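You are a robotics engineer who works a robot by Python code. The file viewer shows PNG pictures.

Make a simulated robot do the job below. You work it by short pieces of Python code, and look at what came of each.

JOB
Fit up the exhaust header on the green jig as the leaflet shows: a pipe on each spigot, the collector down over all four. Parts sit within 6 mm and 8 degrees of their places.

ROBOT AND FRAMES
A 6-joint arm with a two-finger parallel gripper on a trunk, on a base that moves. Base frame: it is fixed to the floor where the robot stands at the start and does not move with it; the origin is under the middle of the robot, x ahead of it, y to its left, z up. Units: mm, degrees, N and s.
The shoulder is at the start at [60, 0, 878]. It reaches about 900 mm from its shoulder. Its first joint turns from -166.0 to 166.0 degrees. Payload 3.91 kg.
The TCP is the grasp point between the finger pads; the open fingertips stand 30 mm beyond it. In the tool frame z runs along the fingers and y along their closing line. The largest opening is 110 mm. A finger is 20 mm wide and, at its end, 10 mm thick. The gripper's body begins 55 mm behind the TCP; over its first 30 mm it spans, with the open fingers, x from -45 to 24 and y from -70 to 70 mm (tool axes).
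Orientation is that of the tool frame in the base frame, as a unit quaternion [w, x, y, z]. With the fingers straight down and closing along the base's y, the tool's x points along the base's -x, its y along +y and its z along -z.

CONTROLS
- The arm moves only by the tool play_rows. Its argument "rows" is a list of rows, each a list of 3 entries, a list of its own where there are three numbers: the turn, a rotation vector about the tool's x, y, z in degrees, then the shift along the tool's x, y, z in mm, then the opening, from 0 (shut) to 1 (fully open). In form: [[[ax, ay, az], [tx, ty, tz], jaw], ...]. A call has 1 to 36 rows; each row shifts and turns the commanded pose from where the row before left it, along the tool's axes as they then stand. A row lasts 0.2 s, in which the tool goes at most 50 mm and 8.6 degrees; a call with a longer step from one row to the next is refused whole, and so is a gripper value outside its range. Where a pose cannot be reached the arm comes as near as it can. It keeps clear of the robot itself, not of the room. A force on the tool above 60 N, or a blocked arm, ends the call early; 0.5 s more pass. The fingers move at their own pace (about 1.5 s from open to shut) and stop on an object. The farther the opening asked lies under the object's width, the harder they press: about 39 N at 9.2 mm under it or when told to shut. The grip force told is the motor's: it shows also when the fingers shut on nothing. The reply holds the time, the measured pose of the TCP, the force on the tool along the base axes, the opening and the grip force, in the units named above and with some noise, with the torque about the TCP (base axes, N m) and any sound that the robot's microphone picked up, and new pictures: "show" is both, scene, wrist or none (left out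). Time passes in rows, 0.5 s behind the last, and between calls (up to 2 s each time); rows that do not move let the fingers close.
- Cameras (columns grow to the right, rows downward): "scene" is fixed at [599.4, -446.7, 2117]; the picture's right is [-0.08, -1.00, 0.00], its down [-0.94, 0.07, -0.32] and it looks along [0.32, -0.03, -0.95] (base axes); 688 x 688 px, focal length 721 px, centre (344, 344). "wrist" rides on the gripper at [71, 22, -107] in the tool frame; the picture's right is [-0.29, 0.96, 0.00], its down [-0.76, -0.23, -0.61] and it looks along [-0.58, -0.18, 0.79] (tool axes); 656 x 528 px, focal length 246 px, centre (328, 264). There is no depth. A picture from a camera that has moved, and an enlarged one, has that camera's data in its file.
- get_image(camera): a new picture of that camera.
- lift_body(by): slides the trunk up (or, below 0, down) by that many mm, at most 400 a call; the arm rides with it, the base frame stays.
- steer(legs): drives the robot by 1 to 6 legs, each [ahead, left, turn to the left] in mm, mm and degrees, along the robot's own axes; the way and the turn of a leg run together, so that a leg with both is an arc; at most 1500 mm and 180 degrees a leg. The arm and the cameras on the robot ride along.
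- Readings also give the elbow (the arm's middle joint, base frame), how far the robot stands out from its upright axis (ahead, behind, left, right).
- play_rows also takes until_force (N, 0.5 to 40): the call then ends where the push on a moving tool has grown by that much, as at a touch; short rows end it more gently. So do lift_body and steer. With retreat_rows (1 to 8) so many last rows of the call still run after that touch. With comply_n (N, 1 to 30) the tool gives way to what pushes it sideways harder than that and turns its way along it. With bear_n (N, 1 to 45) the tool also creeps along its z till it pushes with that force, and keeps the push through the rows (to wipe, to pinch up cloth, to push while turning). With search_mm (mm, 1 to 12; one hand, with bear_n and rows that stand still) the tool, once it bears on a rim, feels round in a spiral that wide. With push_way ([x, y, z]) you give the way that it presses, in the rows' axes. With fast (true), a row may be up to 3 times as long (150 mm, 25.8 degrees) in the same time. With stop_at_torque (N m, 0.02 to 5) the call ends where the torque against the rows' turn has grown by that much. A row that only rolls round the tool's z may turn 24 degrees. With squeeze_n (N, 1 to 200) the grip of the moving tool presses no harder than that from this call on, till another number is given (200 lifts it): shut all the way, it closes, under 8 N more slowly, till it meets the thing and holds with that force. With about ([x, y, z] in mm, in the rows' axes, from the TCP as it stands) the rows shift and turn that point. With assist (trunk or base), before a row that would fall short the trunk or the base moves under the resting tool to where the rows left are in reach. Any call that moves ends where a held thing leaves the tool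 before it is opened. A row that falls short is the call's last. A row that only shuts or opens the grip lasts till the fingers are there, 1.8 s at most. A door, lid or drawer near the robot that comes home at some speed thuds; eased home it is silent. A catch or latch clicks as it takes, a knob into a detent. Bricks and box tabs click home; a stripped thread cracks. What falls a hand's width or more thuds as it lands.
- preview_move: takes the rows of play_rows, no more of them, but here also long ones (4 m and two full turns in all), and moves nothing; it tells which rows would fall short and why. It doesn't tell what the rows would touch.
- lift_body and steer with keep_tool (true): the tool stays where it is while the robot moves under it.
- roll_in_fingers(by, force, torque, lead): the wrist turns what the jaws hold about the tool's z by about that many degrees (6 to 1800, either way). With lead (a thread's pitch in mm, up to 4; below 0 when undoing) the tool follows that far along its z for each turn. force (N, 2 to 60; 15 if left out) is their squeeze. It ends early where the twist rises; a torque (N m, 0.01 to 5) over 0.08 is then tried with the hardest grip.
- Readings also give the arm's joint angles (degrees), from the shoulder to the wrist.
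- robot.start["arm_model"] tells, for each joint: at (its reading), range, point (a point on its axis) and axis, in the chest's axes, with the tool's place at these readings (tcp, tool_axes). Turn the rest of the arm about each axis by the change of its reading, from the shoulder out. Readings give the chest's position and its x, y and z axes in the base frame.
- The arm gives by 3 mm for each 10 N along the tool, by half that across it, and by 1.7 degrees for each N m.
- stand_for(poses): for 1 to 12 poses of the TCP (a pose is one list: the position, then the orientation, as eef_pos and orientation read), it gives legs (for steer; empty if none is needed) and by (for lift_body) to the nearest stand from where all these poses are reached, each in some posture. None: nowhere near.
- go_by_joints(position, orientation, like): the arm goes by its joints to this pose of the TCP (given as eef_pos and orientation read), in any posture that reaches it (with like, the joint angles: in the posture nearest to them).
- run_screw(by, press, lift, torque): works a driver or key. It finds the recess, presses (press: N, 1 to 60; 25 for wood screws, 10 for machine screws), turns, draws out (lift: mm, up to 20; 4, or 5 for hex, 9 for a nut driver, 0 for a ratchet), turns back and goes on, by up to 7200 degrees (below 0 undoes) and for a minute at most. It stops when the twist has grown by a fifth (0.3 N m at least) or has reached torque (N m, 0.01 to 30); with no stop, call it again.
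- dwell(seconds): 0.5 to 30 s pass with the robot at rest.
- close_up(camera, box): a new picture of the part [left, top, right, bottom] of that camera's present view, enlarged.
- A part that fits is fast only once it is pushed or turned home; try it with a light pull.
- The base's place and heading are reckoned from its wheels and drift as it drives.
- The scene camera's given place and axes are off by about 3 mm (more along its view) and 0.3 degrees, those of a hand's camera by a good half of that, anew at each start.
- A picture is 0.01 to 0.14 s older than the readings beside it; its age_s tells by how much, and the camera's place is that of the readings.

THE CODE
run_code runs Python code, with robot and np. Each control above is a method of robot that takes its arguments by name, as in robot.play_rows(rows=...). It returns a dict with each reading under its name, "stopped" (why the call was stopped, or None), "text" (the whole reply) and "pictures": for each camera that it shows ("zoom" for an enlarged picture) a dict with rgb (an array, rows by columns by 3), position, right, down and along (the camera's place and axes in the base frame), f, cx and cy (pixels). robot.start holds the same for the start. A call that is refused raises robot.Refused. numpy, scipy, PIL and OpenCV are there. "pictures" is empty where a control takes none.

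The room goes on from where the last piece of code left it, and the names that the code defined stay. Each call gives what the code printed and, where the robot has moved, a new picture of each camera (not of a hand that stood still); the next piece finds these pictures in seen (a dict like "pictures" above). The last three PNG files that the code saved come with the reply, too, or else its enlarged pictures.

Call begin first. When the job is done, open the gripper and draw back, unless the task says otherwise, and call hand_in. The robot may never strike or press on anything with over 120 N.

Request:
begin()

```text
The code runs in /workdir/runs/start0.
t: 0.0
eef_pos: [297.1, -309.4, 1145.8]
orientation: [0.0, 0.0, 1.0, 0.0]
wrist_force: [-0.4, -1.1, 0.5]
ft_torque: [0.06, -0.01, -0.01]
width: 109.9
grasp_force: 0.2
joint angles: [52.6, 16.2, 0.0, 48.8, 0.0, 115.0, -52.6]
elbow: [103.5, -60.1, 1233.8]
trunk travel left (down, up): [-318.0, 272.0]
robot x, y, heading: [-3.3, 2.5, -0.0]
stands out: [352.0, 296.0, 296.0, 380.0]
chest position: [0.5, -0.5, 876.5]
chest axes: [[1.0, 0.0, -0.0002], [0.0, 1.0, 0.0002], [0.0002, -0.0002, 1.0]]
at 0 s; pictures: scene, wrist
```

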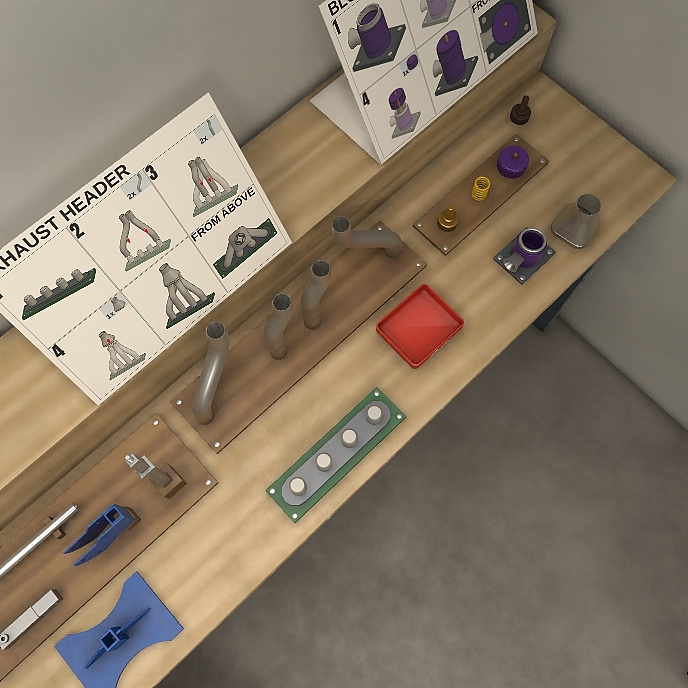

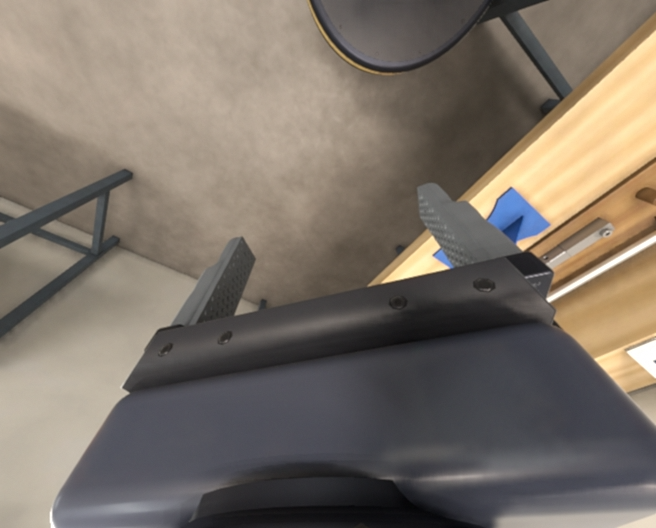

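```python
import numpy as np
from PIL import Image
print(robot.start.keys())
for k,v in robot.start.items():
    if k!='pictures': print(k,v)
for c,p in robot.start['pictures'].items():
    print(c,{k:v for k,v in p.items() if k!='rgb'})
r=robot.close_up(camera='scene',box=[0,90,300,410])
print(r['text'])
Image.fromarray(r['pictures']['zoom']['rgb']).save('a.png')
r=robot.close_up(camera='scene',box=[160,200,440,480])
Image.fromarray(r['pictures']['zoom']['rgb']).save('b.png')
r=robot.close_up(camera='scene',box=[480,140,640,300])
Image.fromarray(r['pictures']['zoom']['rgb']).save('c.png')
```

```text
dict_keys(['stopped', 'text', 't', 'eef_pos', 'orientation', 'wrist_force', 'ft_torque', 'width', 'grasp_force', 'joint angles', 'elbow', 'trunk travel left (down, up)', 'robot x, y, heading', 'stands out', 'chest position', 'chest axes', 'pictures', 'arm_model'])
stopped None
text t: 0.0
eef_pos: [297.1, -309.4, 1145.8]
orientation: [0.0, 0.0, 1.0, 0.0]
wrist_force: [-0.4, -1.1, 0.5]
ft_torque: [0.06, -0.01, -0.01]
width: 109.9
grasp_force: 0.2
joint angles: [52.6, 16.2, 0.0, 48.8, 0.0, 115.0, -52.6]
elbow: [103.5, -60.1, 1233.8]
trunk travel left (down, up): [-318.0, 272.0]
robot x, y, heading: [-3.3, 2.5, -0.0]
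stands out: [352.0, 296.0, 296.0, 380.0]
chest position: [0.5, -0.5, 876.5]
chest axes: [[1.0, 0.0, -0.0002], [0.0, 1.0, 0.0002], [0.0002, -0.0002, 1.0]]
t 0.0
eef_pos [297.1, -309.4, 1145.8]
orientation [0.0, 0.0, 1.0, 0.0]
wrist_force [-0.4, -1.1, 0.5]
ft_torque [0.06, -0.01, -0.01]
width 109.9
grasp_force 0.2
joint angles [52.6, 16.2, 0.0, 48.8, 0.0, 115.0, -52.6]
elbow [103.5, -60.1, 1233.8]
trunk travel left (down, up) [-318.0, 272.0]
robot x, y, heading [-3.3, 2.5, -0.0]
stands out [352.0, 296.0, 296.0, 380.0]
chest position [0.5, -0.5, 876.5]
chest axes [[1.0, 0.0, -0.0002], [0.0, 1.0, 0.0002], [0.0002, -0.0002, 1.0]]
arm_model {'at': [52.56, 16.19, 0.0, 48.77, 0.0, 115.03, -52.56], 'range': [[-164.0, 164.0], [-84.0, 118.0], [0.0, 0.0], [2.0, 152.0], [-164.0, 164.0], [-115.0, 115.0], [-172.0, 172.0]], 'point': [[59.9, 0.1, -165.5], [59.8, 0.1, 0.2], [78.3, -24.0, 105.0], [104.0, -57.5, 358.1], [170.9, -145.0, 376.5], [296.7, -309.3, 473.2], [296.7, -309.3, 403.2]], 'axis': [[0.0002, -0.0002, -1.0], [0.794, 0.6079, 0.0], [0.0, 0.0, 0.0], [0.794, 0.6079, 0.0], [0.5507, -0.7193, 0.4235], [0.794, 0.6079, 0.0], [0.0002, -0.0003, -1.0]], 'slides': [False, False, False, False, False, False, False], 'tcp': [296.8, -309.4, 268.2], 'tool_axes': [[-1.0, 0.0, -0.0002], [0.0, 1.0, -0.0003], [0.0002, -0.0003, -1.0]]}
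scene {'position': array([ 599.4, -446.7, 2117. ]), 'right': array([-0.0791, -0.9969,  0.    ]), 'down': array([-0.944 ,  0.0749, -0.3215]), 'along': array([ 0.3205, -0.0254, -0.9469]), 'f': 721.1, 'cx': 344.0, 'cy': 344.0, 'age_s': 0.12}
wrist {'position': array([ 225.7, -287.5, 1253.8]), 'right': array([0.2898, 0.9571, 0.0013]), 'down': array([ 0.7599, -0.231 ,  0.6077]), 'along': array([ 0.5819, -0.1751, -0.7942]), 'f': 245.9, 'cx': 328.0, 'cy': 264.0, 'age_s': 0.026}
2.15 times; it has an f, cx and cy of its own
at 0 s; pictures: a.png, b.png, c.png
```

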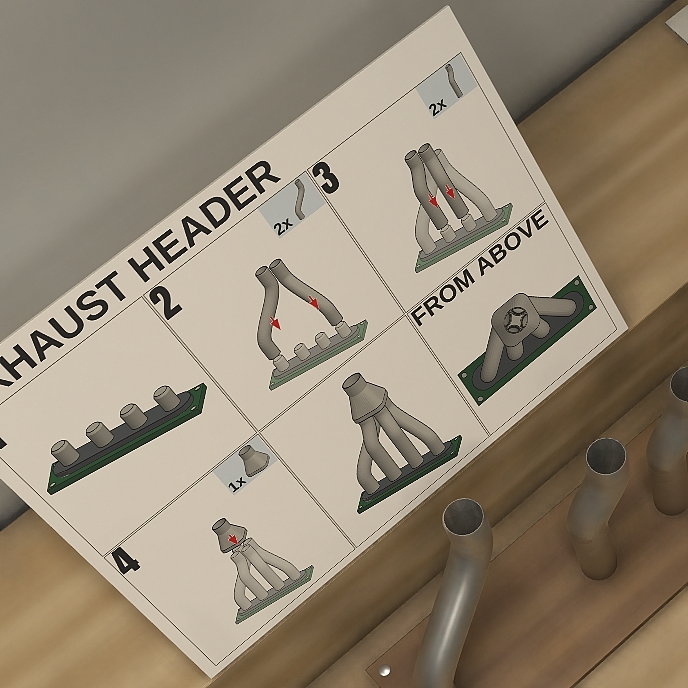

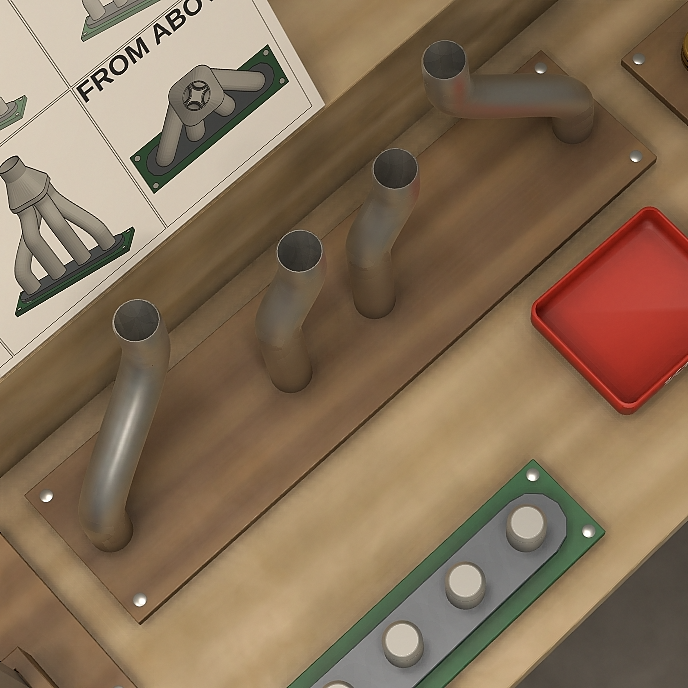

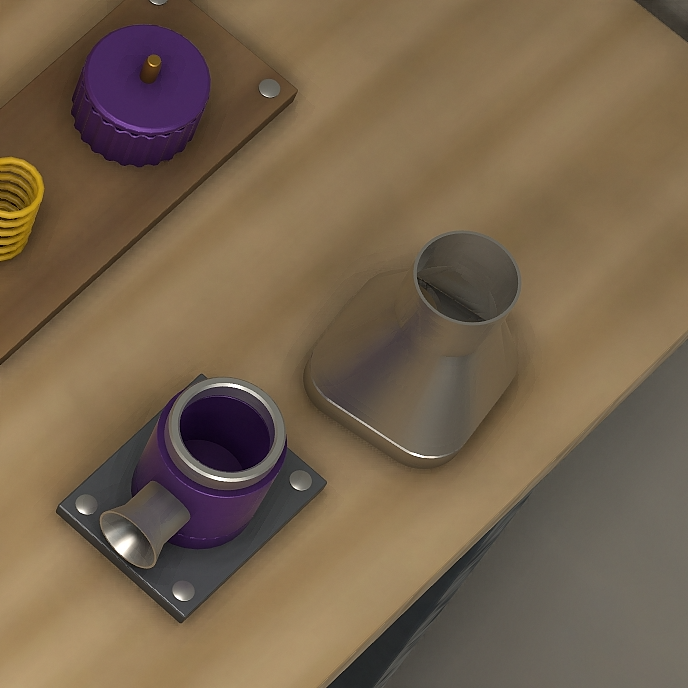

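```python
def zoom(box,name,cam='scene'):
    r=robot.close_up(camera=cam,box=box)
    p=r['pictures']['zoom']
    Image.fromarray(p['rgb']).save(name)
    return p
z1=zoom([95,165,205,280],'a.png')
z2=zoom([165,110,275,225],'b.png')
z3=zoom([180,190,295,300],'c.png')
```

```text
at 0 s; pictures: a.png, b.png, c.png
```

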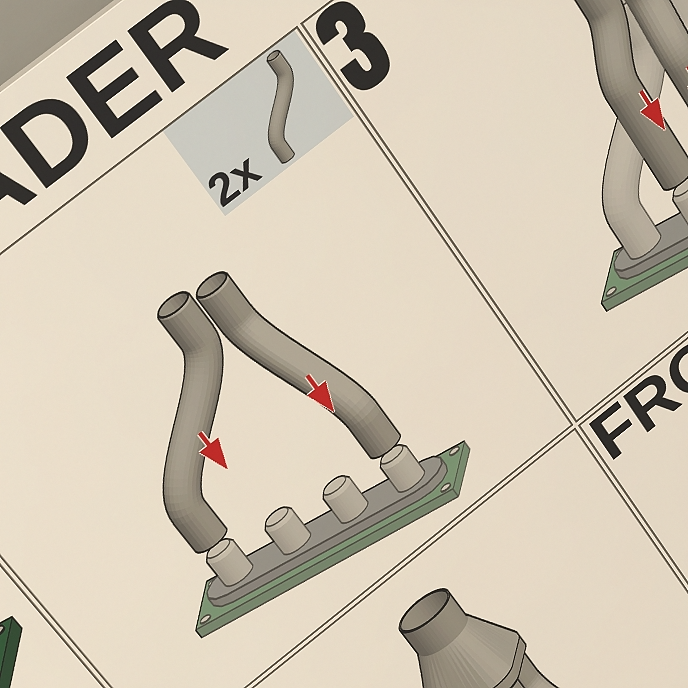

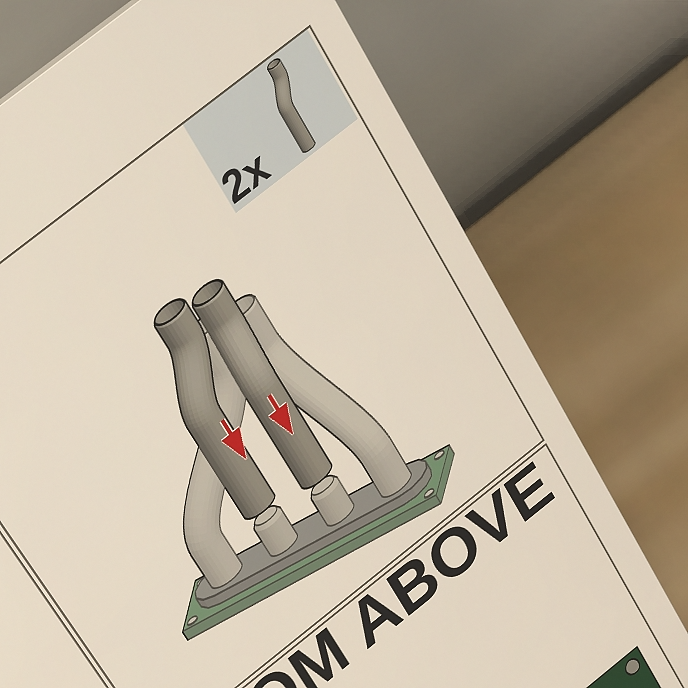

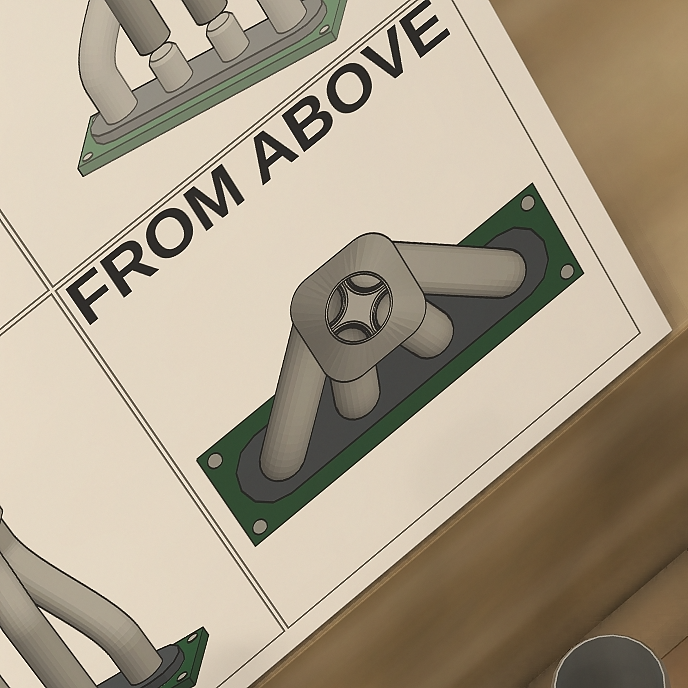

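```python
z4=zoom([75,280,185,390],'a.png')
z5=zoom([135,240,245,350],'b.png')
z6=zoom([255,375,415,535],'c.png')
```

```text
at 0 s; pictures: a.png, b.png, c.png
```

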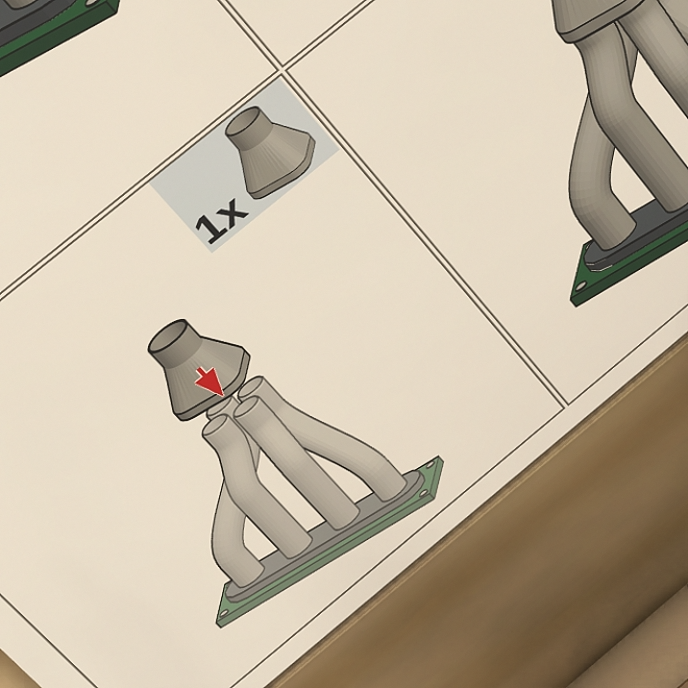

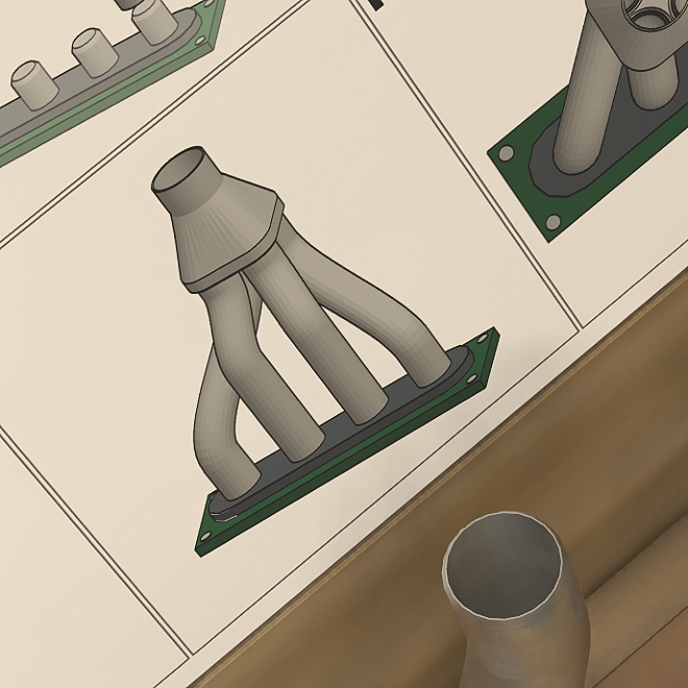

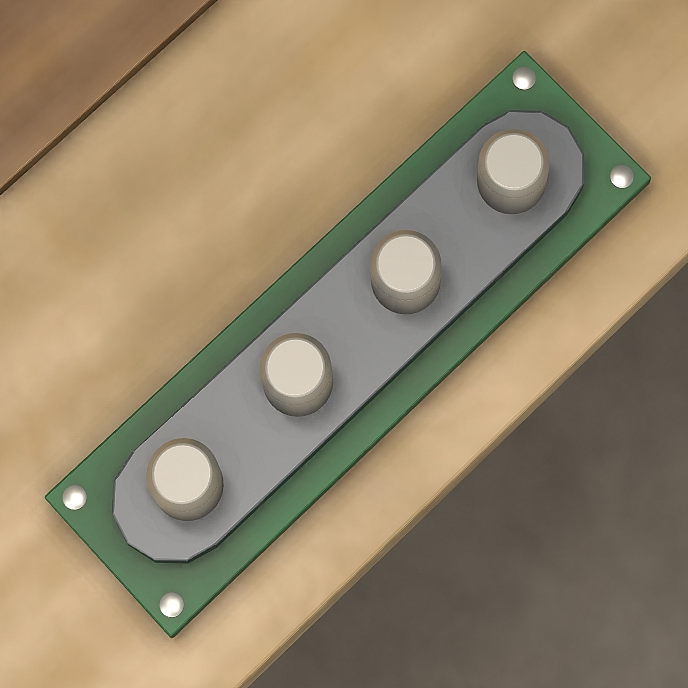

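```python
from scipy.spatial.transform import Rotation as Rot
import cv2
np.set_printoptions(precision=2,suppress=True,linewidth=150)
def ray(p,u,v):
    d=np.array(p['along'])+np.array(p['right'])*(u-p['cx'])/p['f']+np.array(p['down'])*(v-p['cy'])/p['f']
    return np.array(p['position'],float),d/np.linalg.norm(d)
def onz(p,u,v,z):
    o,d=ray(p,u,v); return o+d*(z-o[2])/d[2]
def proj(p,X):
    X=np.asarray(X,float)-np.array(p['position'])
    z=X@np.array(p['along'])
    return np.stack([p['cx']+p['f']*(X@np.array(p['right']))/z,p['cy']+p['f']*(X@np.array(p['down']))/z],-1)
def tri(obs):
    A=np.zeros((3,3));b=np.zeros(3)
    rs=[ray(*o) for o in obs]
    for o,d in rs:
        M=np.eye(3)-np.outer(d,d);A+=M;b+=M@o
    X=np.linalg.solve(A,b)
    return X,[round(float(np.linalg.norm(np.cross(X-o,d))),1) for o,d in rs]
S0=robot.start['pictures']['scene'];W0=robot.start['pictures']['wrist']
print(tri([(S0,5,638),(W0,607,231)]))
print(tri([(S0,57,642),(W0,550,225)]))
for z in (750,800,850,900):
    print(z,[onz(S0,u,v,z) for u,v in [(160,686),(677,180),(297,485),(374,412),(580,225)]])
Image.fromarray(W0['rgb']).resize((1312,1056),Image.LANCZOS).save('a.png')
```

```text
(array([565.11,  99.18, 888.18]), [6.2, 6.2])
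(array([551.63,  30.56, 854.36]), [7.1, 7.1])
750 [array([ 466.31, -117.82,  750.  ]), array([ 1379.55, -1233.31,   750.  ]), array([ 790.38, -373.3 ,  750.  ]), array([ 918.61, -530.37,  750.  ]), array([ 1288.21, -1003.42,   750.  ])]
800 [array([ 471.18, -129.85,  800.  ]), array([ 1351.01, -1204.54,   800.  ]), array([ 783.39, -375.98,  800.  ]), array([ 906.93, -527.31,  800.  ]), array([1263.02, -983.06,  800.  ])]
850 [array([ 476.05, -141.87,  850.  ]), array([ 1322.48, -1175.77,   850.  ]), array([ 776.41, -378.67,  850.  ]), array([ 895.26, -524.25,  850.  ]), array([1237.82, -962.69,  850.  ])]
900 [array([ 480.92, -153.9 ,  900.  ]), array([ 1293.94, -1146.99,   900.  ]), array([ 769.42, -381.35,  900.  ]), array([ 883.58, -521.19,  900.  ]), array([1212.63, -942.33,  900.  ])]
at 0 s; pictures: a.png
```

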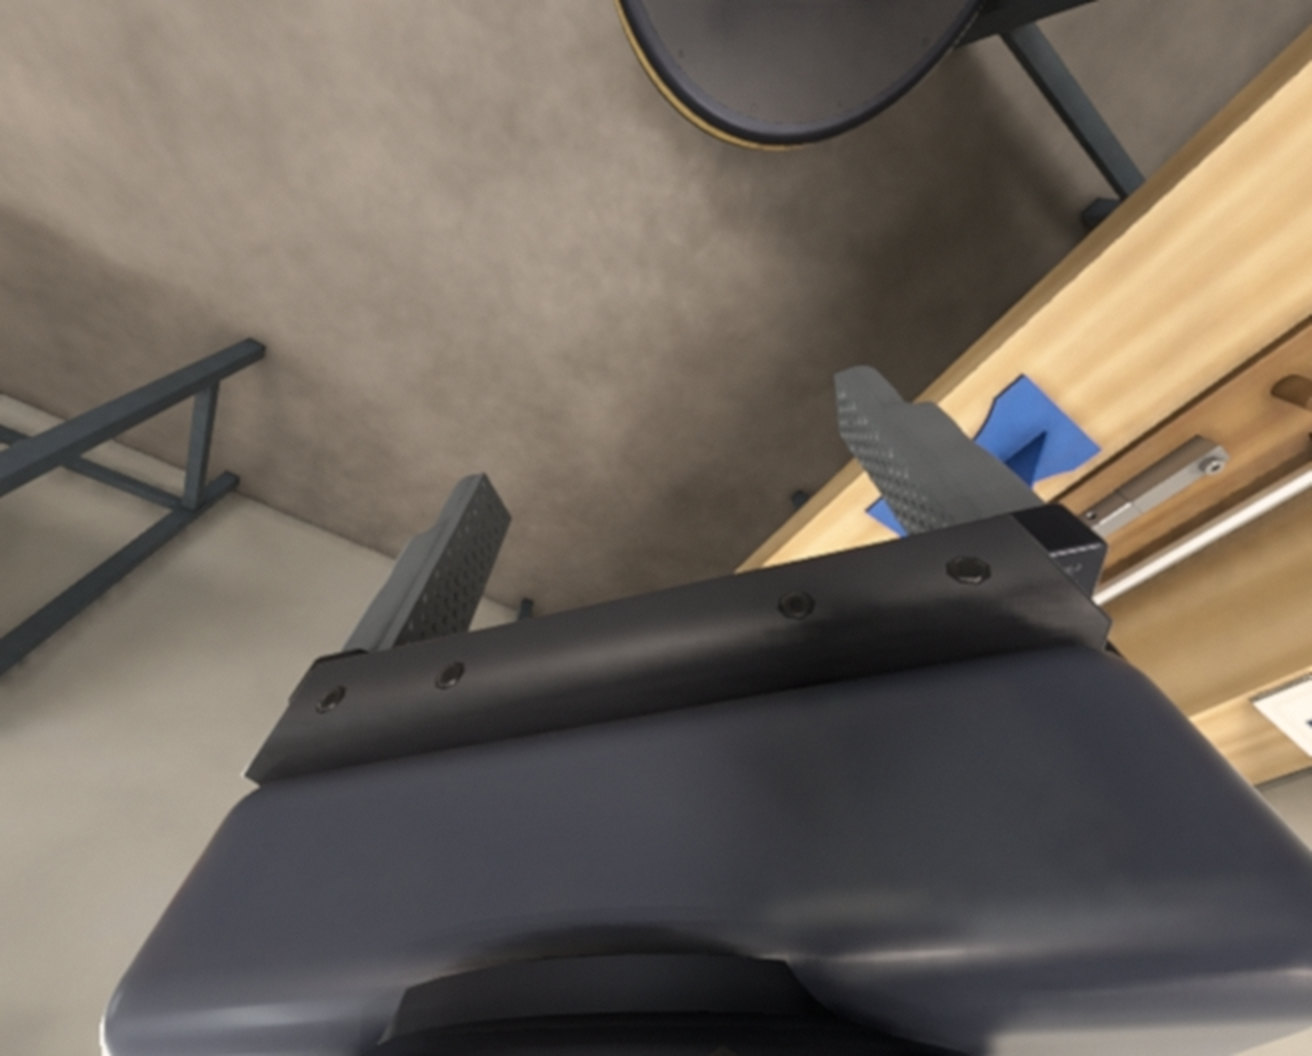

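```python
n=np.array([0.774,0.633,0]);uu=np.array([0.633,-0.774,0])
def nu(X): return np.array([X@n,X@uu,X[2]])
for nm,(u,v) in dict(leg1=(130,175),leg2=(118,240),l3=(400,248),l4=(263,303),l5=(548,106),base=(390,73)).items():
    X=onz(W0,u,v,0);print(nm,X,nu(X))
for nm,(u,v) in dict(leg=(540,330),wall1=(560,320),wall2=(687,430),corner=(687,687),b=(400,687)).items():
    X=onz(S0,u,v,0);print(nm,X,nu(X))
for nm,(u,v,z) in dict(e1=(160,686,860),e2=(677,180,860),s1=(297,485,890),s4=(374,412,890),p1=(203,417,865),p4=(393,252,865),col=(575,225,860),back=(170,402,860),t1=(216,330,1060),t4=(341,224,1060)).items():
    X=onz(S0,u,v,z);print(nm,X,nu(X))
```

```text
leg1 [  316.5  -1352.29     0.  ] [-611.03 1247.01    0.  ]
leg2 [  607.5  -1710.46     0.  ] [-612.52 1708.44    0.  ]
l3 [1154.45 -106.7     0.  ] [826.   813.35   0.  ]
l4 [ 1349.58 -1122.09     0.  ] [ 334.29 1722.78    0.  ]
l5 [599.57 591.39   0.  ] [838.42 -78.21   0.  ]
base [289.81 -44.2    0.  ] [196.33 217.66   0.  ]
leg [ 1313.56 -1116.96     0.  ] [ 309.66 1696.01    0.  ]
wall1 [ 1341.6  -1185.02     0.  ] [ 288.28 1766.44    0.  ]
wall2 [  965.31 -1500.97     0.  ] [-202.97 1772.79    0.  ]
corner [  279.59 -1339.75     0.  ] [-631.67 1213.95    0.  ]
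b [ 340.18 -576.03    0.  ] [-101.33  661.19    0.  ]
e1 [ 477.02 -144.28  860.  ] [277.89 413.63 860.  ]
e2 [ 1316.77 -1170.01   860.  ] [ 278.56 1739.1   860.  ]
s1 [ 770.82 -380.81  890.  ] [355.56 782.68 890.  ]
s4 [ 885.92 -521.8   890.  ] [355.4  964.66 890.  ]
p1 [ 906.7 -220.3  865. ] [562.33 744.46 865.  ]
p4 [1201.38 -588.64  865.  ] [ 557.26 1216.08  865.  ]
col [1233.56 -948.9   860.  ] [ 354.12 1515.29  860.  ]
back [ 940.1 -160.9  860. ] [625.79 719.62 860.  ]
t1 [ 995.91 -278.03 1060.  ] [ 594.84  845.61 1060.  ]
t4 [1164.84 -486.59 1060.  ] [ 593.57 1113.97 1060.  ]
at 0 s; pictures: none, as the robot has not moved
```

```python
def P(a,b,z): return n*a+uu*b+np.array([0,0,z])
print(proj(W0,P(320,813,0)),proj(W0,P(320,-78,0)))
r=robot.lift_body(by=200);print(r['text'])
t=P(-120,150,0)
r=robot.steer(legs=[[t[0],t[1],0],[0,0,39.3]]);print(r['text'])
```

```text
[331.81 204.57] [471.97  10.74]
t: 2.9
eef_pos: [297.5, -309.8, 1344.0]
orientation: [0.0, 0.0, 1.0, 0.0]
wrist_force: [0.0, 1.2, -0.5]
ft_torque: [0.0, -0.03, -0.01]
width: 109.9
grasp_force: 0.1
joint angles: [52.6, 16.3, 0.0, 48.2, 0.0, 115.6, -52.6]
elbow: [105.5, -58.1, 1432.2]
trunk travel left (down, up): [-518.0, 72.0]
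robot x, y, heading: [-3.3, 2.5, -0.0]
stands out: [352.0, 296.0, 296.0, 379.0]
chest position: [0.5, -0.9, 1075.2]
chest axes: [[1.0, 0.0, -0.0002], [0.0, 1.0, 0.0001], [0.0002, -0.0001, 1.0]]
t: 6.2
eef_pos: [427.6, -236.5, 1345.9]
orientation: [-0.001, -0.339, 0.941, 0.0]
wrist_force: [0.8, -0.3, 0.4]
ft_torque: [0.02, -0.02, -0.01]
width: 109.9
grasp_force: 0.1
joint angles: [52.5, 16.3, 0.0, 48.1, -0.1, 115.6, -52.6]
elbow: [120.4, -165.8, 1432.9]
trunk travel left (down, up): [-515.0, 75.0]
robot x, y, heading: [0.2, -186.7, 39.8]
stands out: [352.0, 296.0, 296.0, 379.0]
chest position: [1.4, -189.2, 1074.5]
chest axes: [[0.769, 0.6392, -0.0002], [-0.6392, 0.769, 0.0001], [0.0002, 0.0, 1.0]]
at 6 s; pictures: scene, wrist
```

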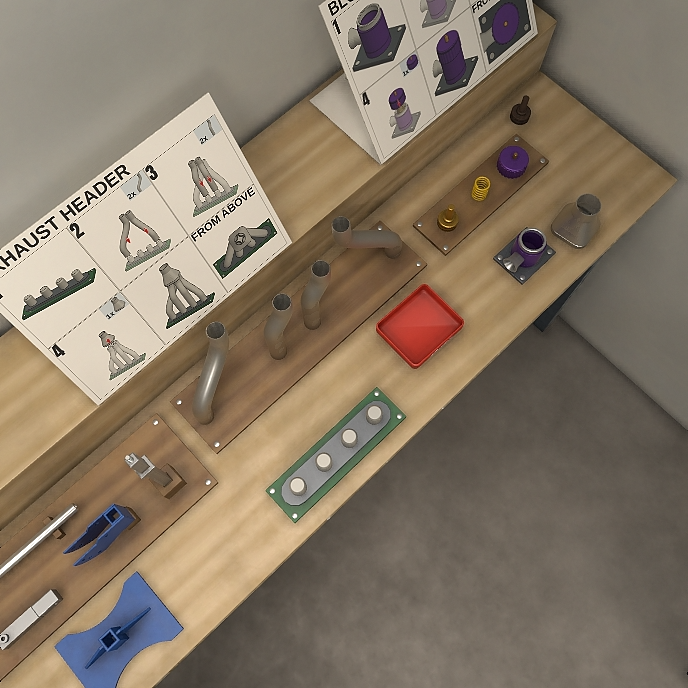

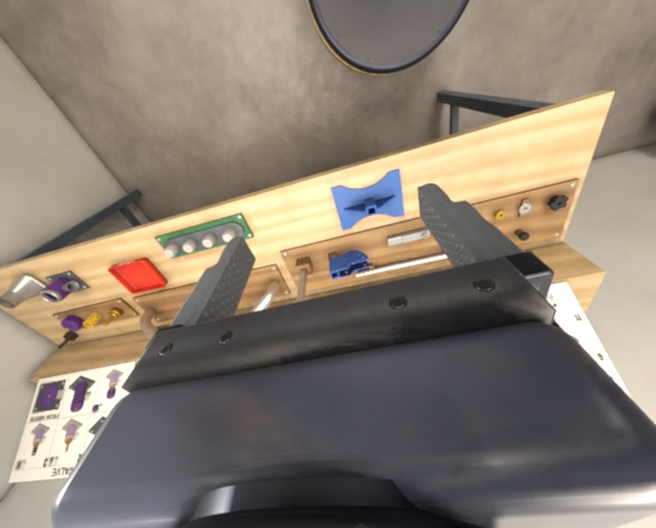

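```python
r=robot.steer(legs=[[0,-830,0],[80,0,0]]);print(r['text'])
x,y,h=r['robot x, y, heading'];print(nu(np.array([x,y,0])))
```

```text
t: 11.6
eef_pos: [1026.1, -828.4, 1344.8]
orientation: [0.0, -0.339, 0.941, 0.0]
wrist_force: [0.2, -0.9, 0.1]
ft_torque: [-0.01, -0.01, -0.01]
width: 109.9
grasp_force: 0.0
joint angles: [52.6, 16.3, 0.0, 48.1, 0.0, 115.6, -52.6]
elbow: [718.4, -758.6, 1432.8]
trunk travel left (down, up): [-515.0, 75.0]
robot x, y, heading: [599.5, -782.4, 39.6]
stands out: [352.0, 296.0, 296.0, 379.0]
chest position: [599.2, -780.5, 1074.7]
chest axes: [[0.7699, 0.6382, -0.0003], [-0.6382, 0.7699, 0.0002], [0.0004, 0.0001, 1.0]]
[-31.25 985.06   0.  ]
at 12 s; pictures: scene, wrist
```

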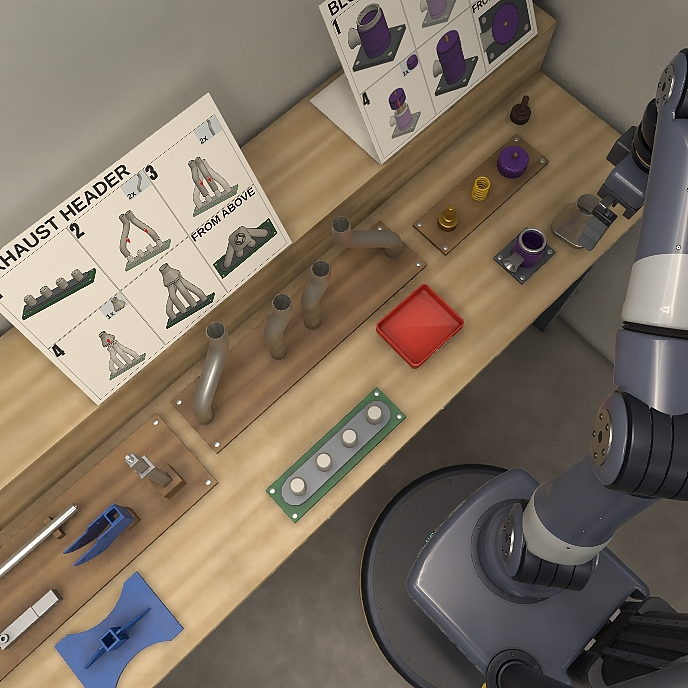

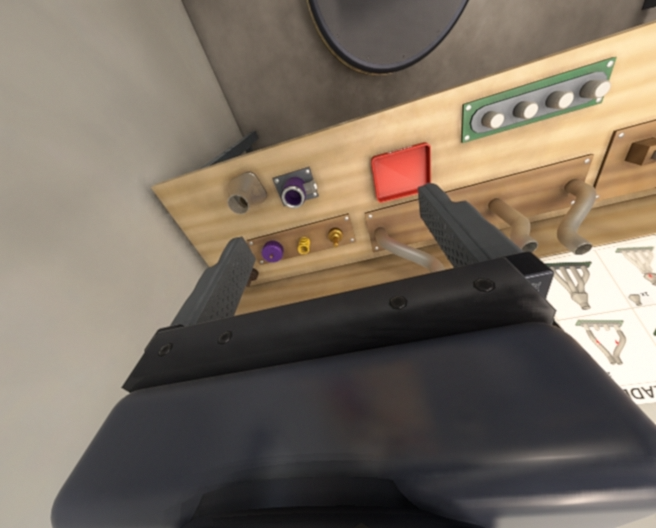

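```python
TH=np.radians(39.3)
RB=Rot.from_euler('z',TH).as_matrix()   # bench->base ; bench X ahead, Y left
def B2W(p): return RB@np.asarray(p,float)
def W2B(p): return RB.T@np.asarray(p,float)
def q2R(q): return Rot.from_quat([q[1],q[2],q[3],q[0]]).as_matrix()
def R2q(R):
    q=Rot.from_matrix(R).as_quat();return [float(q[3]),float(q[0]),float(q[1]),float(q[2])]
DOWN=np.diag([-1.,1,-1])
def Rz(a): return Rot.from_euler('z',a,degrees=True).as_matrix()
def Ry(a): return Rot.from_euler('y',a,degrees=True).as_matrix()
def Rx(a): return Rot.from_euler('x',a,degrees=True).as_matrix()
def Rdown(yaw=0,pitch=0): return Rz(yaw)@Ry(-pitch)@DOWN   # bench frame; pitch>0: fingers point ahead
ST={'r':r,'jaw':1.0}
def upd(r):
    ST['r']=r;return r
def pose():
    r=ST['r'];return W2B(r['eef_pos']),RB.T@q2R(r['orientation'])
def mkrows(p0,R0,p1,R1,jaw,step=35,astep=7,nmin=1):
    rv=Rot.from_matrix(R0.T@R1).as_rotvec()
    N=max(nmin,int(np.ceil(np.linalg.norm(p1-p0)/step)),int(np.ceil(np.degrees(np.linalg.norm(rv))/astep)))
    rows=[];R=R0.copy();dR=Rot.from_rotvec(rv/N).as_matrix()
    for i in range(N):
        rows.append([np.degrees(rv/N).tolist(),(R.T@(p1-p0)/N).tolist(),float(jaw)]);R=R@dR
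    return rows
def rep(r=None):
    r=r or ST['r'];p=W2B(r['eef_pos']);R=RB.T@q2R(r['orientation'])
    e=Rot.from_matrix(R@DOWN.T).as_euler('ZYX',degrees=True)
    print('t',r['t'],'p',p,'yaw,pitch,roll',e*[1,-1,1],'F',W2B(r['wrist_force']),'T',W2B(r['ft_torque']),'w',r['width'],'gf',r['grasp_force'],'stop',r['stopped'])
    ex=[l for l in r['text'].split('\n') if not any(l.startswith(k) for k in ('t:','eef_pos','orientation','wrist_force','ft_torque','width','grasp_force','elbow','trunk travel','robot x','stands out','chest'))]
    print('   ',' | '.join(ex))
def goto(p1,R1=None,jaw=None,step=35,astep=7,quiet=False,**kw):
    p0,R0=pose()
    if R1 is None: R1=R0
    if jaw is None: jaw=ST['jaw']
    ST['jaw']=jaw
    rows=mkrows(p0,R0,np.asarray(p1,float),R1,jaw,step,astep)
    for i in range(0,len(rows),36):
        r=upd(robot.play_rows(rows=rows[i:i+36],**kw))
        if r['stopped']: break
    if not quiet: rep(r)
    return r
def prev(p1,R1):
    p0,R0=pose()
    print(robot.preview_move(rows=mkrows(p0,R0,np.asarray(p1,float),R1,ST['jaw']))['text'])
def tob(p):
    q=dict(p)
    for k in ('position','right','down','along'): q[k]=W2B(p[k])
    return q
def img(cam='wrist'): return tob(robot.get_image(camera=cam)['pictures'][cam])
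def zoom(box,name=None,cam='scene'):
    p=tob(robot.close_up(camera=cam,box=[int(b) for b in box])['pictures']['zoom'])
    if name: Image.fromarray(p['rgb']).save(name)
    return p
def save(p,name,s=1):
    im=Image.fromarray(p['rgb'])
    if s!=1: im=im.resize((int(im.width*s),int(im.height*s)),Image.LANCZOS)
    im.save(name)
rep()
prev([430,-900,1300],Rdown(0))
goto([430,-900,1300],Rdown(0))
```

```text
t 11.6 p [  269.34 -1290.96  1344.8 ] yaw,pitch,roll [ 0.32 -0.    0.  ] F [-0.42 -0.82  0.1 ] T [-0.01 -0.   -0.01] w 109.9 gf 0.0 stop None
    joint angles: [52.6, 16.3, 0.0, 48.1, 0.0, 115.6, -52.6]
every row is in reach
t 15.2 p [ 429.96 -898.8  1302.3 ] yaw,pitch,roll [0.32 0.04 0.11] F [0.34 0.11 1.  ] T [0. 0. 0.] w 109.9 gf 0.1 stop None
    joint angles: [-11.4, 17.1, 0.0, 54.8, 0.0, 108.1, 11.5] | joints allow a turn about the tool's z of: [160.0, -180.0]
at 15 s; pictures: scene, wrist
```

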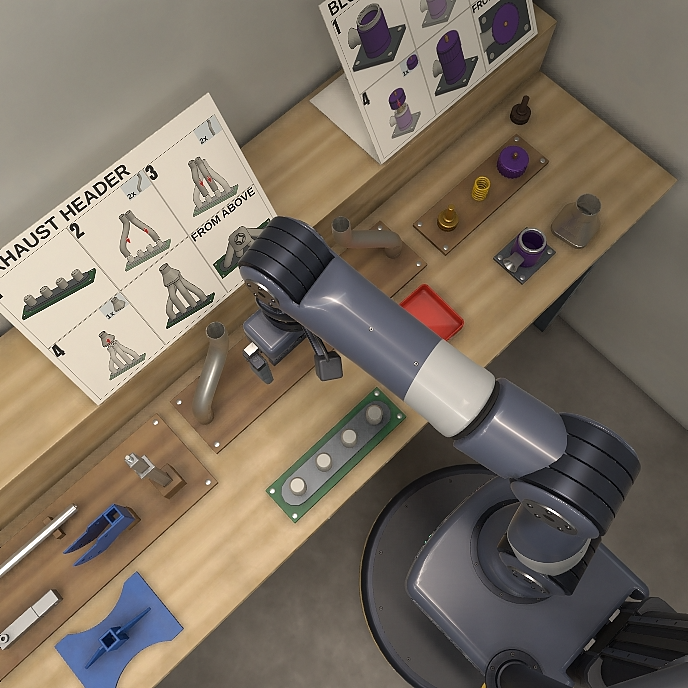

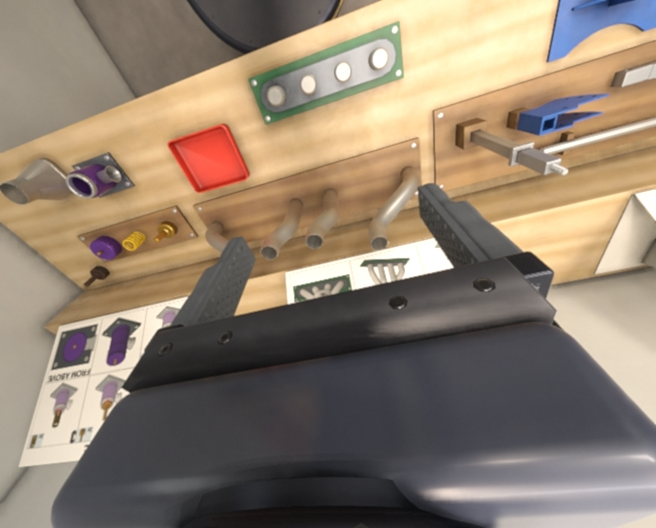

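```python
V={}
V['A_jig']=zoom([240,5,415,140],'a.png','wrist')
V['A_pipes']=zoom([245,130,435,280],'b.png','wrist')
print({k:v for k,v in V['A_jig'].items() if k!='rgb'},V['A_jig']['rgb'].shape)
r=upd(robot.dwell(seconds=0.5));rep()
```

```text
{'position': array([ 356.8 , -877.82, 1411.2 ]), 'right': array([ 0.29,  0.96, -0.  ]), 'down': array([ 0.76, -0.23,  0.61]), 'along': array([ 0.58, -0.17, -0.79]), 'f': 921.8, 'cx': 329.9, 'cy': 981.9, 'age_s': 0.035} (528, 656, 3)
t 15.7 p [ 429.96 -898.8  1302.3 ] yaw,pitch,roll [0.43 0.04 0.11] F [-0.15  0.77  0.  ] T [ 0.07 -0.01 -0.01] w 109.9 gf 0.0 stop None
    mean force: [0.01, 0.14, 0.14] | joint angles: [-11.4, 17.1, 0.0, 54.8, 0.0, 108.1, 11.5]
at 16 s; pictures: scene, wrist, a.png, b.png
```

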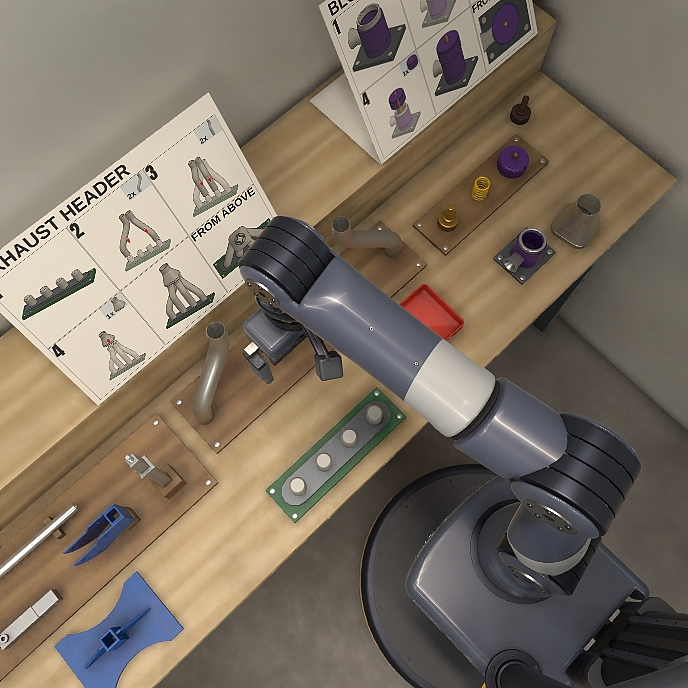

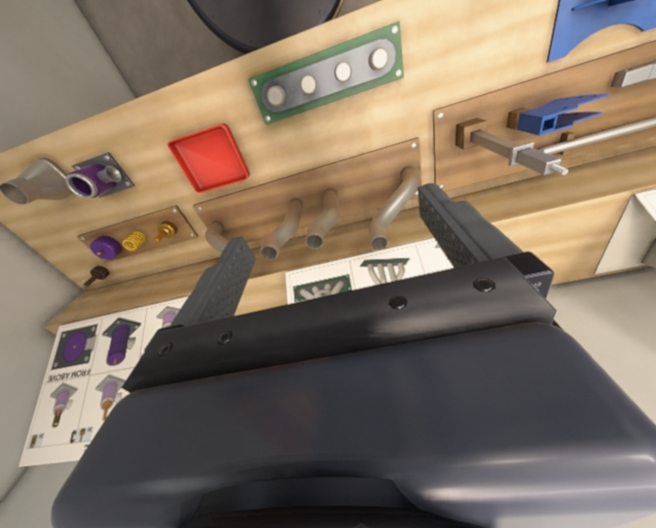

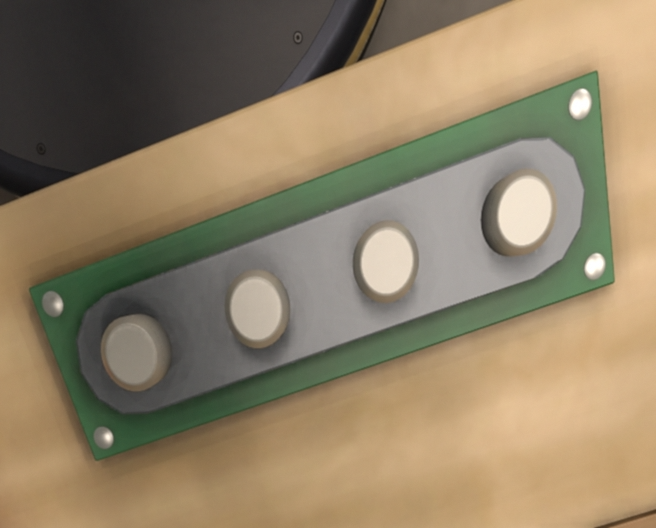

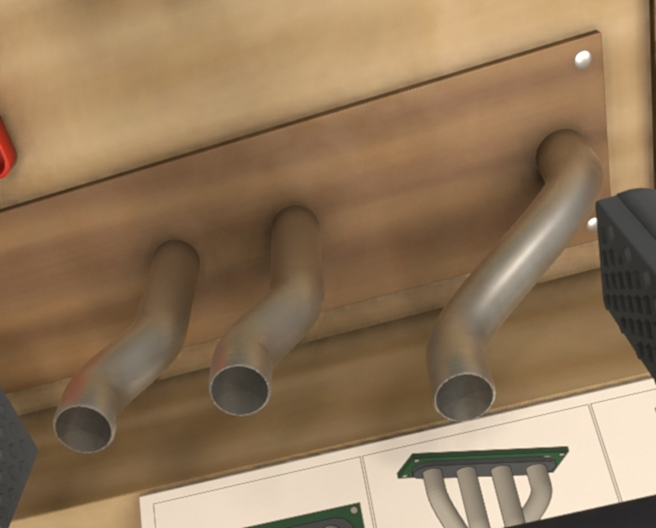

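```python
SB=tob(S0);z6b=tob(z6)
WA=img()
print('leaflet BR',tri([(SB,291,243),(WA,286,272)]))
print('leaflet2 BL',tri([(SB,381,163),(WA,184,298)]))
print('leaflet2 TR',tri([(SB,537,36),(WA,56,327)]))
for nm,a,b in [('s1',(182,474),(525,210)),('s2',(295,367),(386,259)),('s3',(405,263),(256,307)),('s4',(514,160),(130,351)),
   ('c1',(46,496),(614,282)),('c2',(172,637),(597,71)),('c3',(651,179),(30,288)),('c4',(524,51),(97,460))]:
    print(nm,tri([(z6b,*a),(V['A_jig'],*b)]))
for nm,a,b in [('t1',(215.5,330.5),(464,396)),('t2',(282,302),(240,390)),('t3',(320.7,268.6),(84,429))]:
    print(nm,tri([(SB,*a),(V['A_pipes'],*b)]))
# leaflet top right corner along scene ray, at the same Y as its bottom right
o,d=ray(SB,209,93);X,_=tri([(SB,291,243),(WA,286,272)]);print(o+d*(X[1]-o[1])/d[1])
```

```text
leaflet BR (array([  636.62, -1045.62,  1026.5 ]), [4.5, 4.5])
leaflet2 BL (array([  614.63, -1240.15,  1073.79]), [9.9, 9.9])
leaflet2 TR (array([  637.94, -1664.81,  1023.95]), [0.3, 0.3])
s1 (array([ 359.52, -784.86,  854.18]), [0.2, 0.2])
s2 (array([ 359.62, -849.46,  844.47]), [1.8, 1.8])
s3 (array([ 359.71, -914.47,  840.45]), [3.5, 3.5])
s4 (array([ 357.07, -974.81,  868.49]), [5.2, 5.2])
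c1 (array([ 399.59, -739.23,  812.69]), [1.6, 1.6])
c2 (array([ 319.67, -738.75,  815.67]), [0.3, 0.3])
c3 (array([  317.5 , -1018.69,   831.21]), [5.7, 5.7])
c4 (array([  395.76, -1019.66,   829.74]), [5.9, 5.9])
t1 (array([ 606.06, -852.82, 1040.27]), [6.6, 6.6])
t2 (array([ 550.24, -952.65, 1081.2 ]), [5.4, 5.4])
t3 (array([  544.15, -1027.68,  1093.66]), [2.8, 2.8])
[  788.59 -1045.62  1270.41]
at 16 s; pictures: none, as the robot has not moved
```

```python
def zoomat(X,half,name=None,cam='wrist',base=None):
    """zoom centred on bench point X; half = half width in mm"""
    p=base or img(cam)
    c=proj(p,X);dist=(np.asarray(X)-p['position'])@p['along']
    H,W=p['rgb'].shape[:2]
    hw=max(half*p['f']/dist,W/12);hh=hw*H/W
    l=np.clip(c[0]-hw,0,W-2*hw);t=np.clip(c[1]-hh,0,H-2*hh)
    z=zoom([round(l),round(t),round(l+2*hw),round(t+2*hh)],name,cam)
    z['tool']=pose()
    return z
def mosaic(ps,name,cols=2):
    H=max(p['rgb'].shape[0] for p in ps);W=max(p['rgb'].shape[1] for p in ps)
    rows=(len(ps)+cols-1)//cols
    M=np.zeros((rows*H,cols*W,3),np.uint8)
    for i,p in enumerate(ps):
        h,w=p['rgb'].shape[:2];M[(i//cols)*H:(i//cols)*H+h,(i%cols)*W:(i%cols)*W+w]=p['rgb']
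    Image.fromarray(M).save(name)
V['A_jig']['tool']=pose();V['A_pipes']['tool']=pose();WA['tool']=pose();V['A']=WA
goto([560,-1050,1290],Rdown(0))
V['B']=img();V['B']['tool']=pose()
save(V['B'],'a.png',2)
```

```text
t 18.0 p [  549.03 -1043.04  1289.5 ] yaw,pitch,roll [-0.04  0.25 -0.33] F [0.38 0.46 0.  ] T [-0.02  0.03 -0.02] w 109.9 gf 0.0 stop None
    joint angles: [6.9, 38.8, 0.0, 25.7, -0.2, 115.3, -6.5] | out of reach, approached as far as the arm can: row 6 (row 6: joint 5 at its end (1 is at the shoulder); short by 12.0 mm and 0.0 degrees) | joints allow a turn about the tool's z of: [170.0, -160.0]
at 18 s; pictures: scene, wrist, a.png
```

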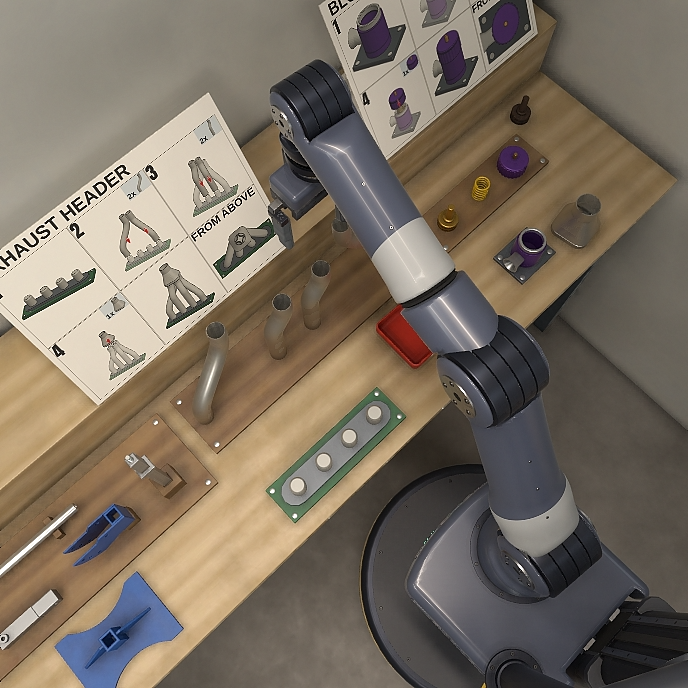

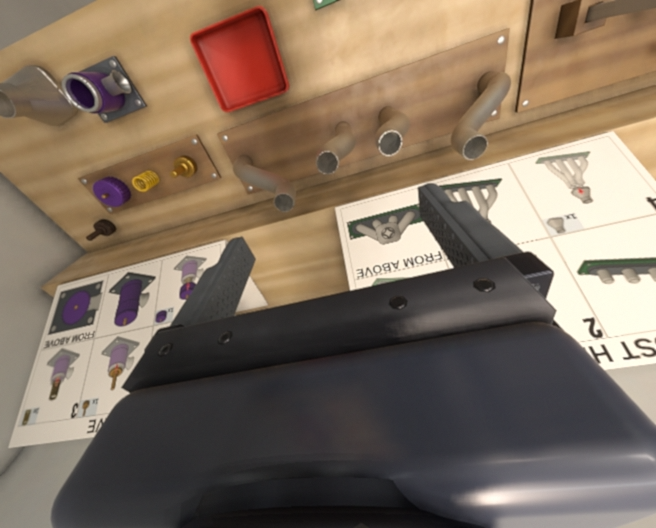

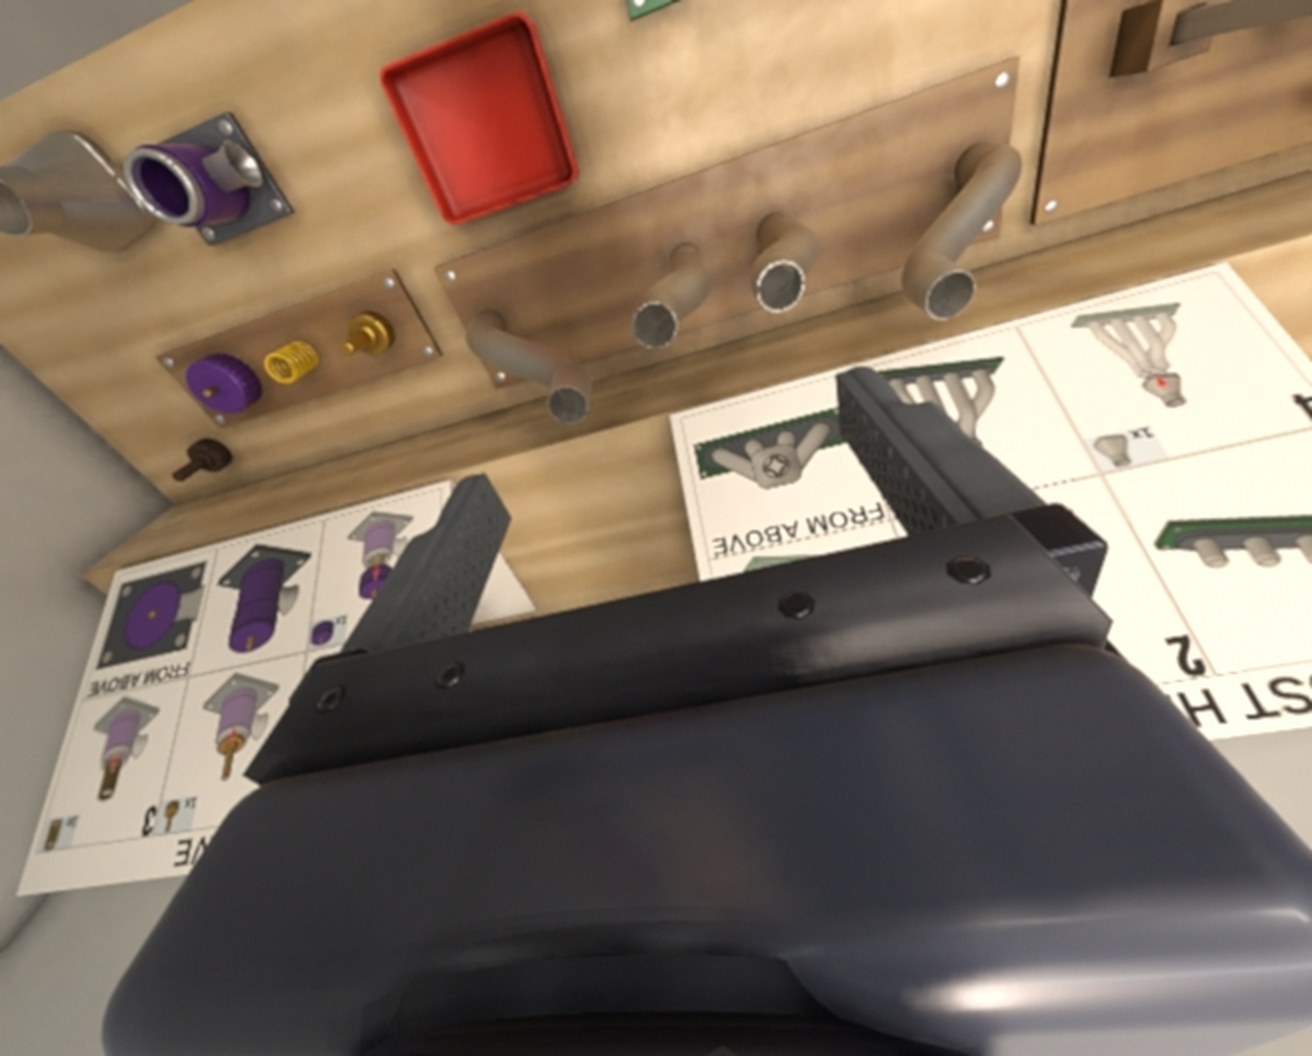

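```python
print('leaflet BR',tri([(V['B'],335,207),(WA,286,272)]))
for nm,a,b in [('t1',(474.5,147),(464,396)),('t2',(390,143),(240,390)),('t3',(328,162.5),(84,429)),('scr',(501,39.5),(583,60))]:
    print(nm,tri([(V['B'],*a),(V['A_pipes'],*b)]))
V['B_1']=zoom([420,20,560,170],None,'wrist');V['B_1']['tool']=pose()
V['B_23']=zoom([300,90,420,190],None,'wrist');V['B_23']['tool']=pose()
V['B_4']=zoom([205,120,325,220],None,'wrist');V['B_4']['tool']=pose()
V['B_L']=zoom([330,180,440,270],None,'wrist')
mosaic([V['B_1'],V['B_23'],V['B_4'],V['B_L']],'a.png')
```

```text
leaflet BR (array([  658.22, -1064.54,   993.7 ]), [0.2, 0.2])
t1 (array([ 607.43, -858.61, 1044.34]), [0.2, 0.2])
t2 (array([ 568.48, -965.93, 1049.48]), [0.2, 0.2])
t3 (array([  567.38, -1049.98,  1051.3 ]), [0.2, 0.2])
scr (array([ 516.95, -742.28,  861.31]), [0.4, 0.4])
at 18 s; pictures: a.png
```

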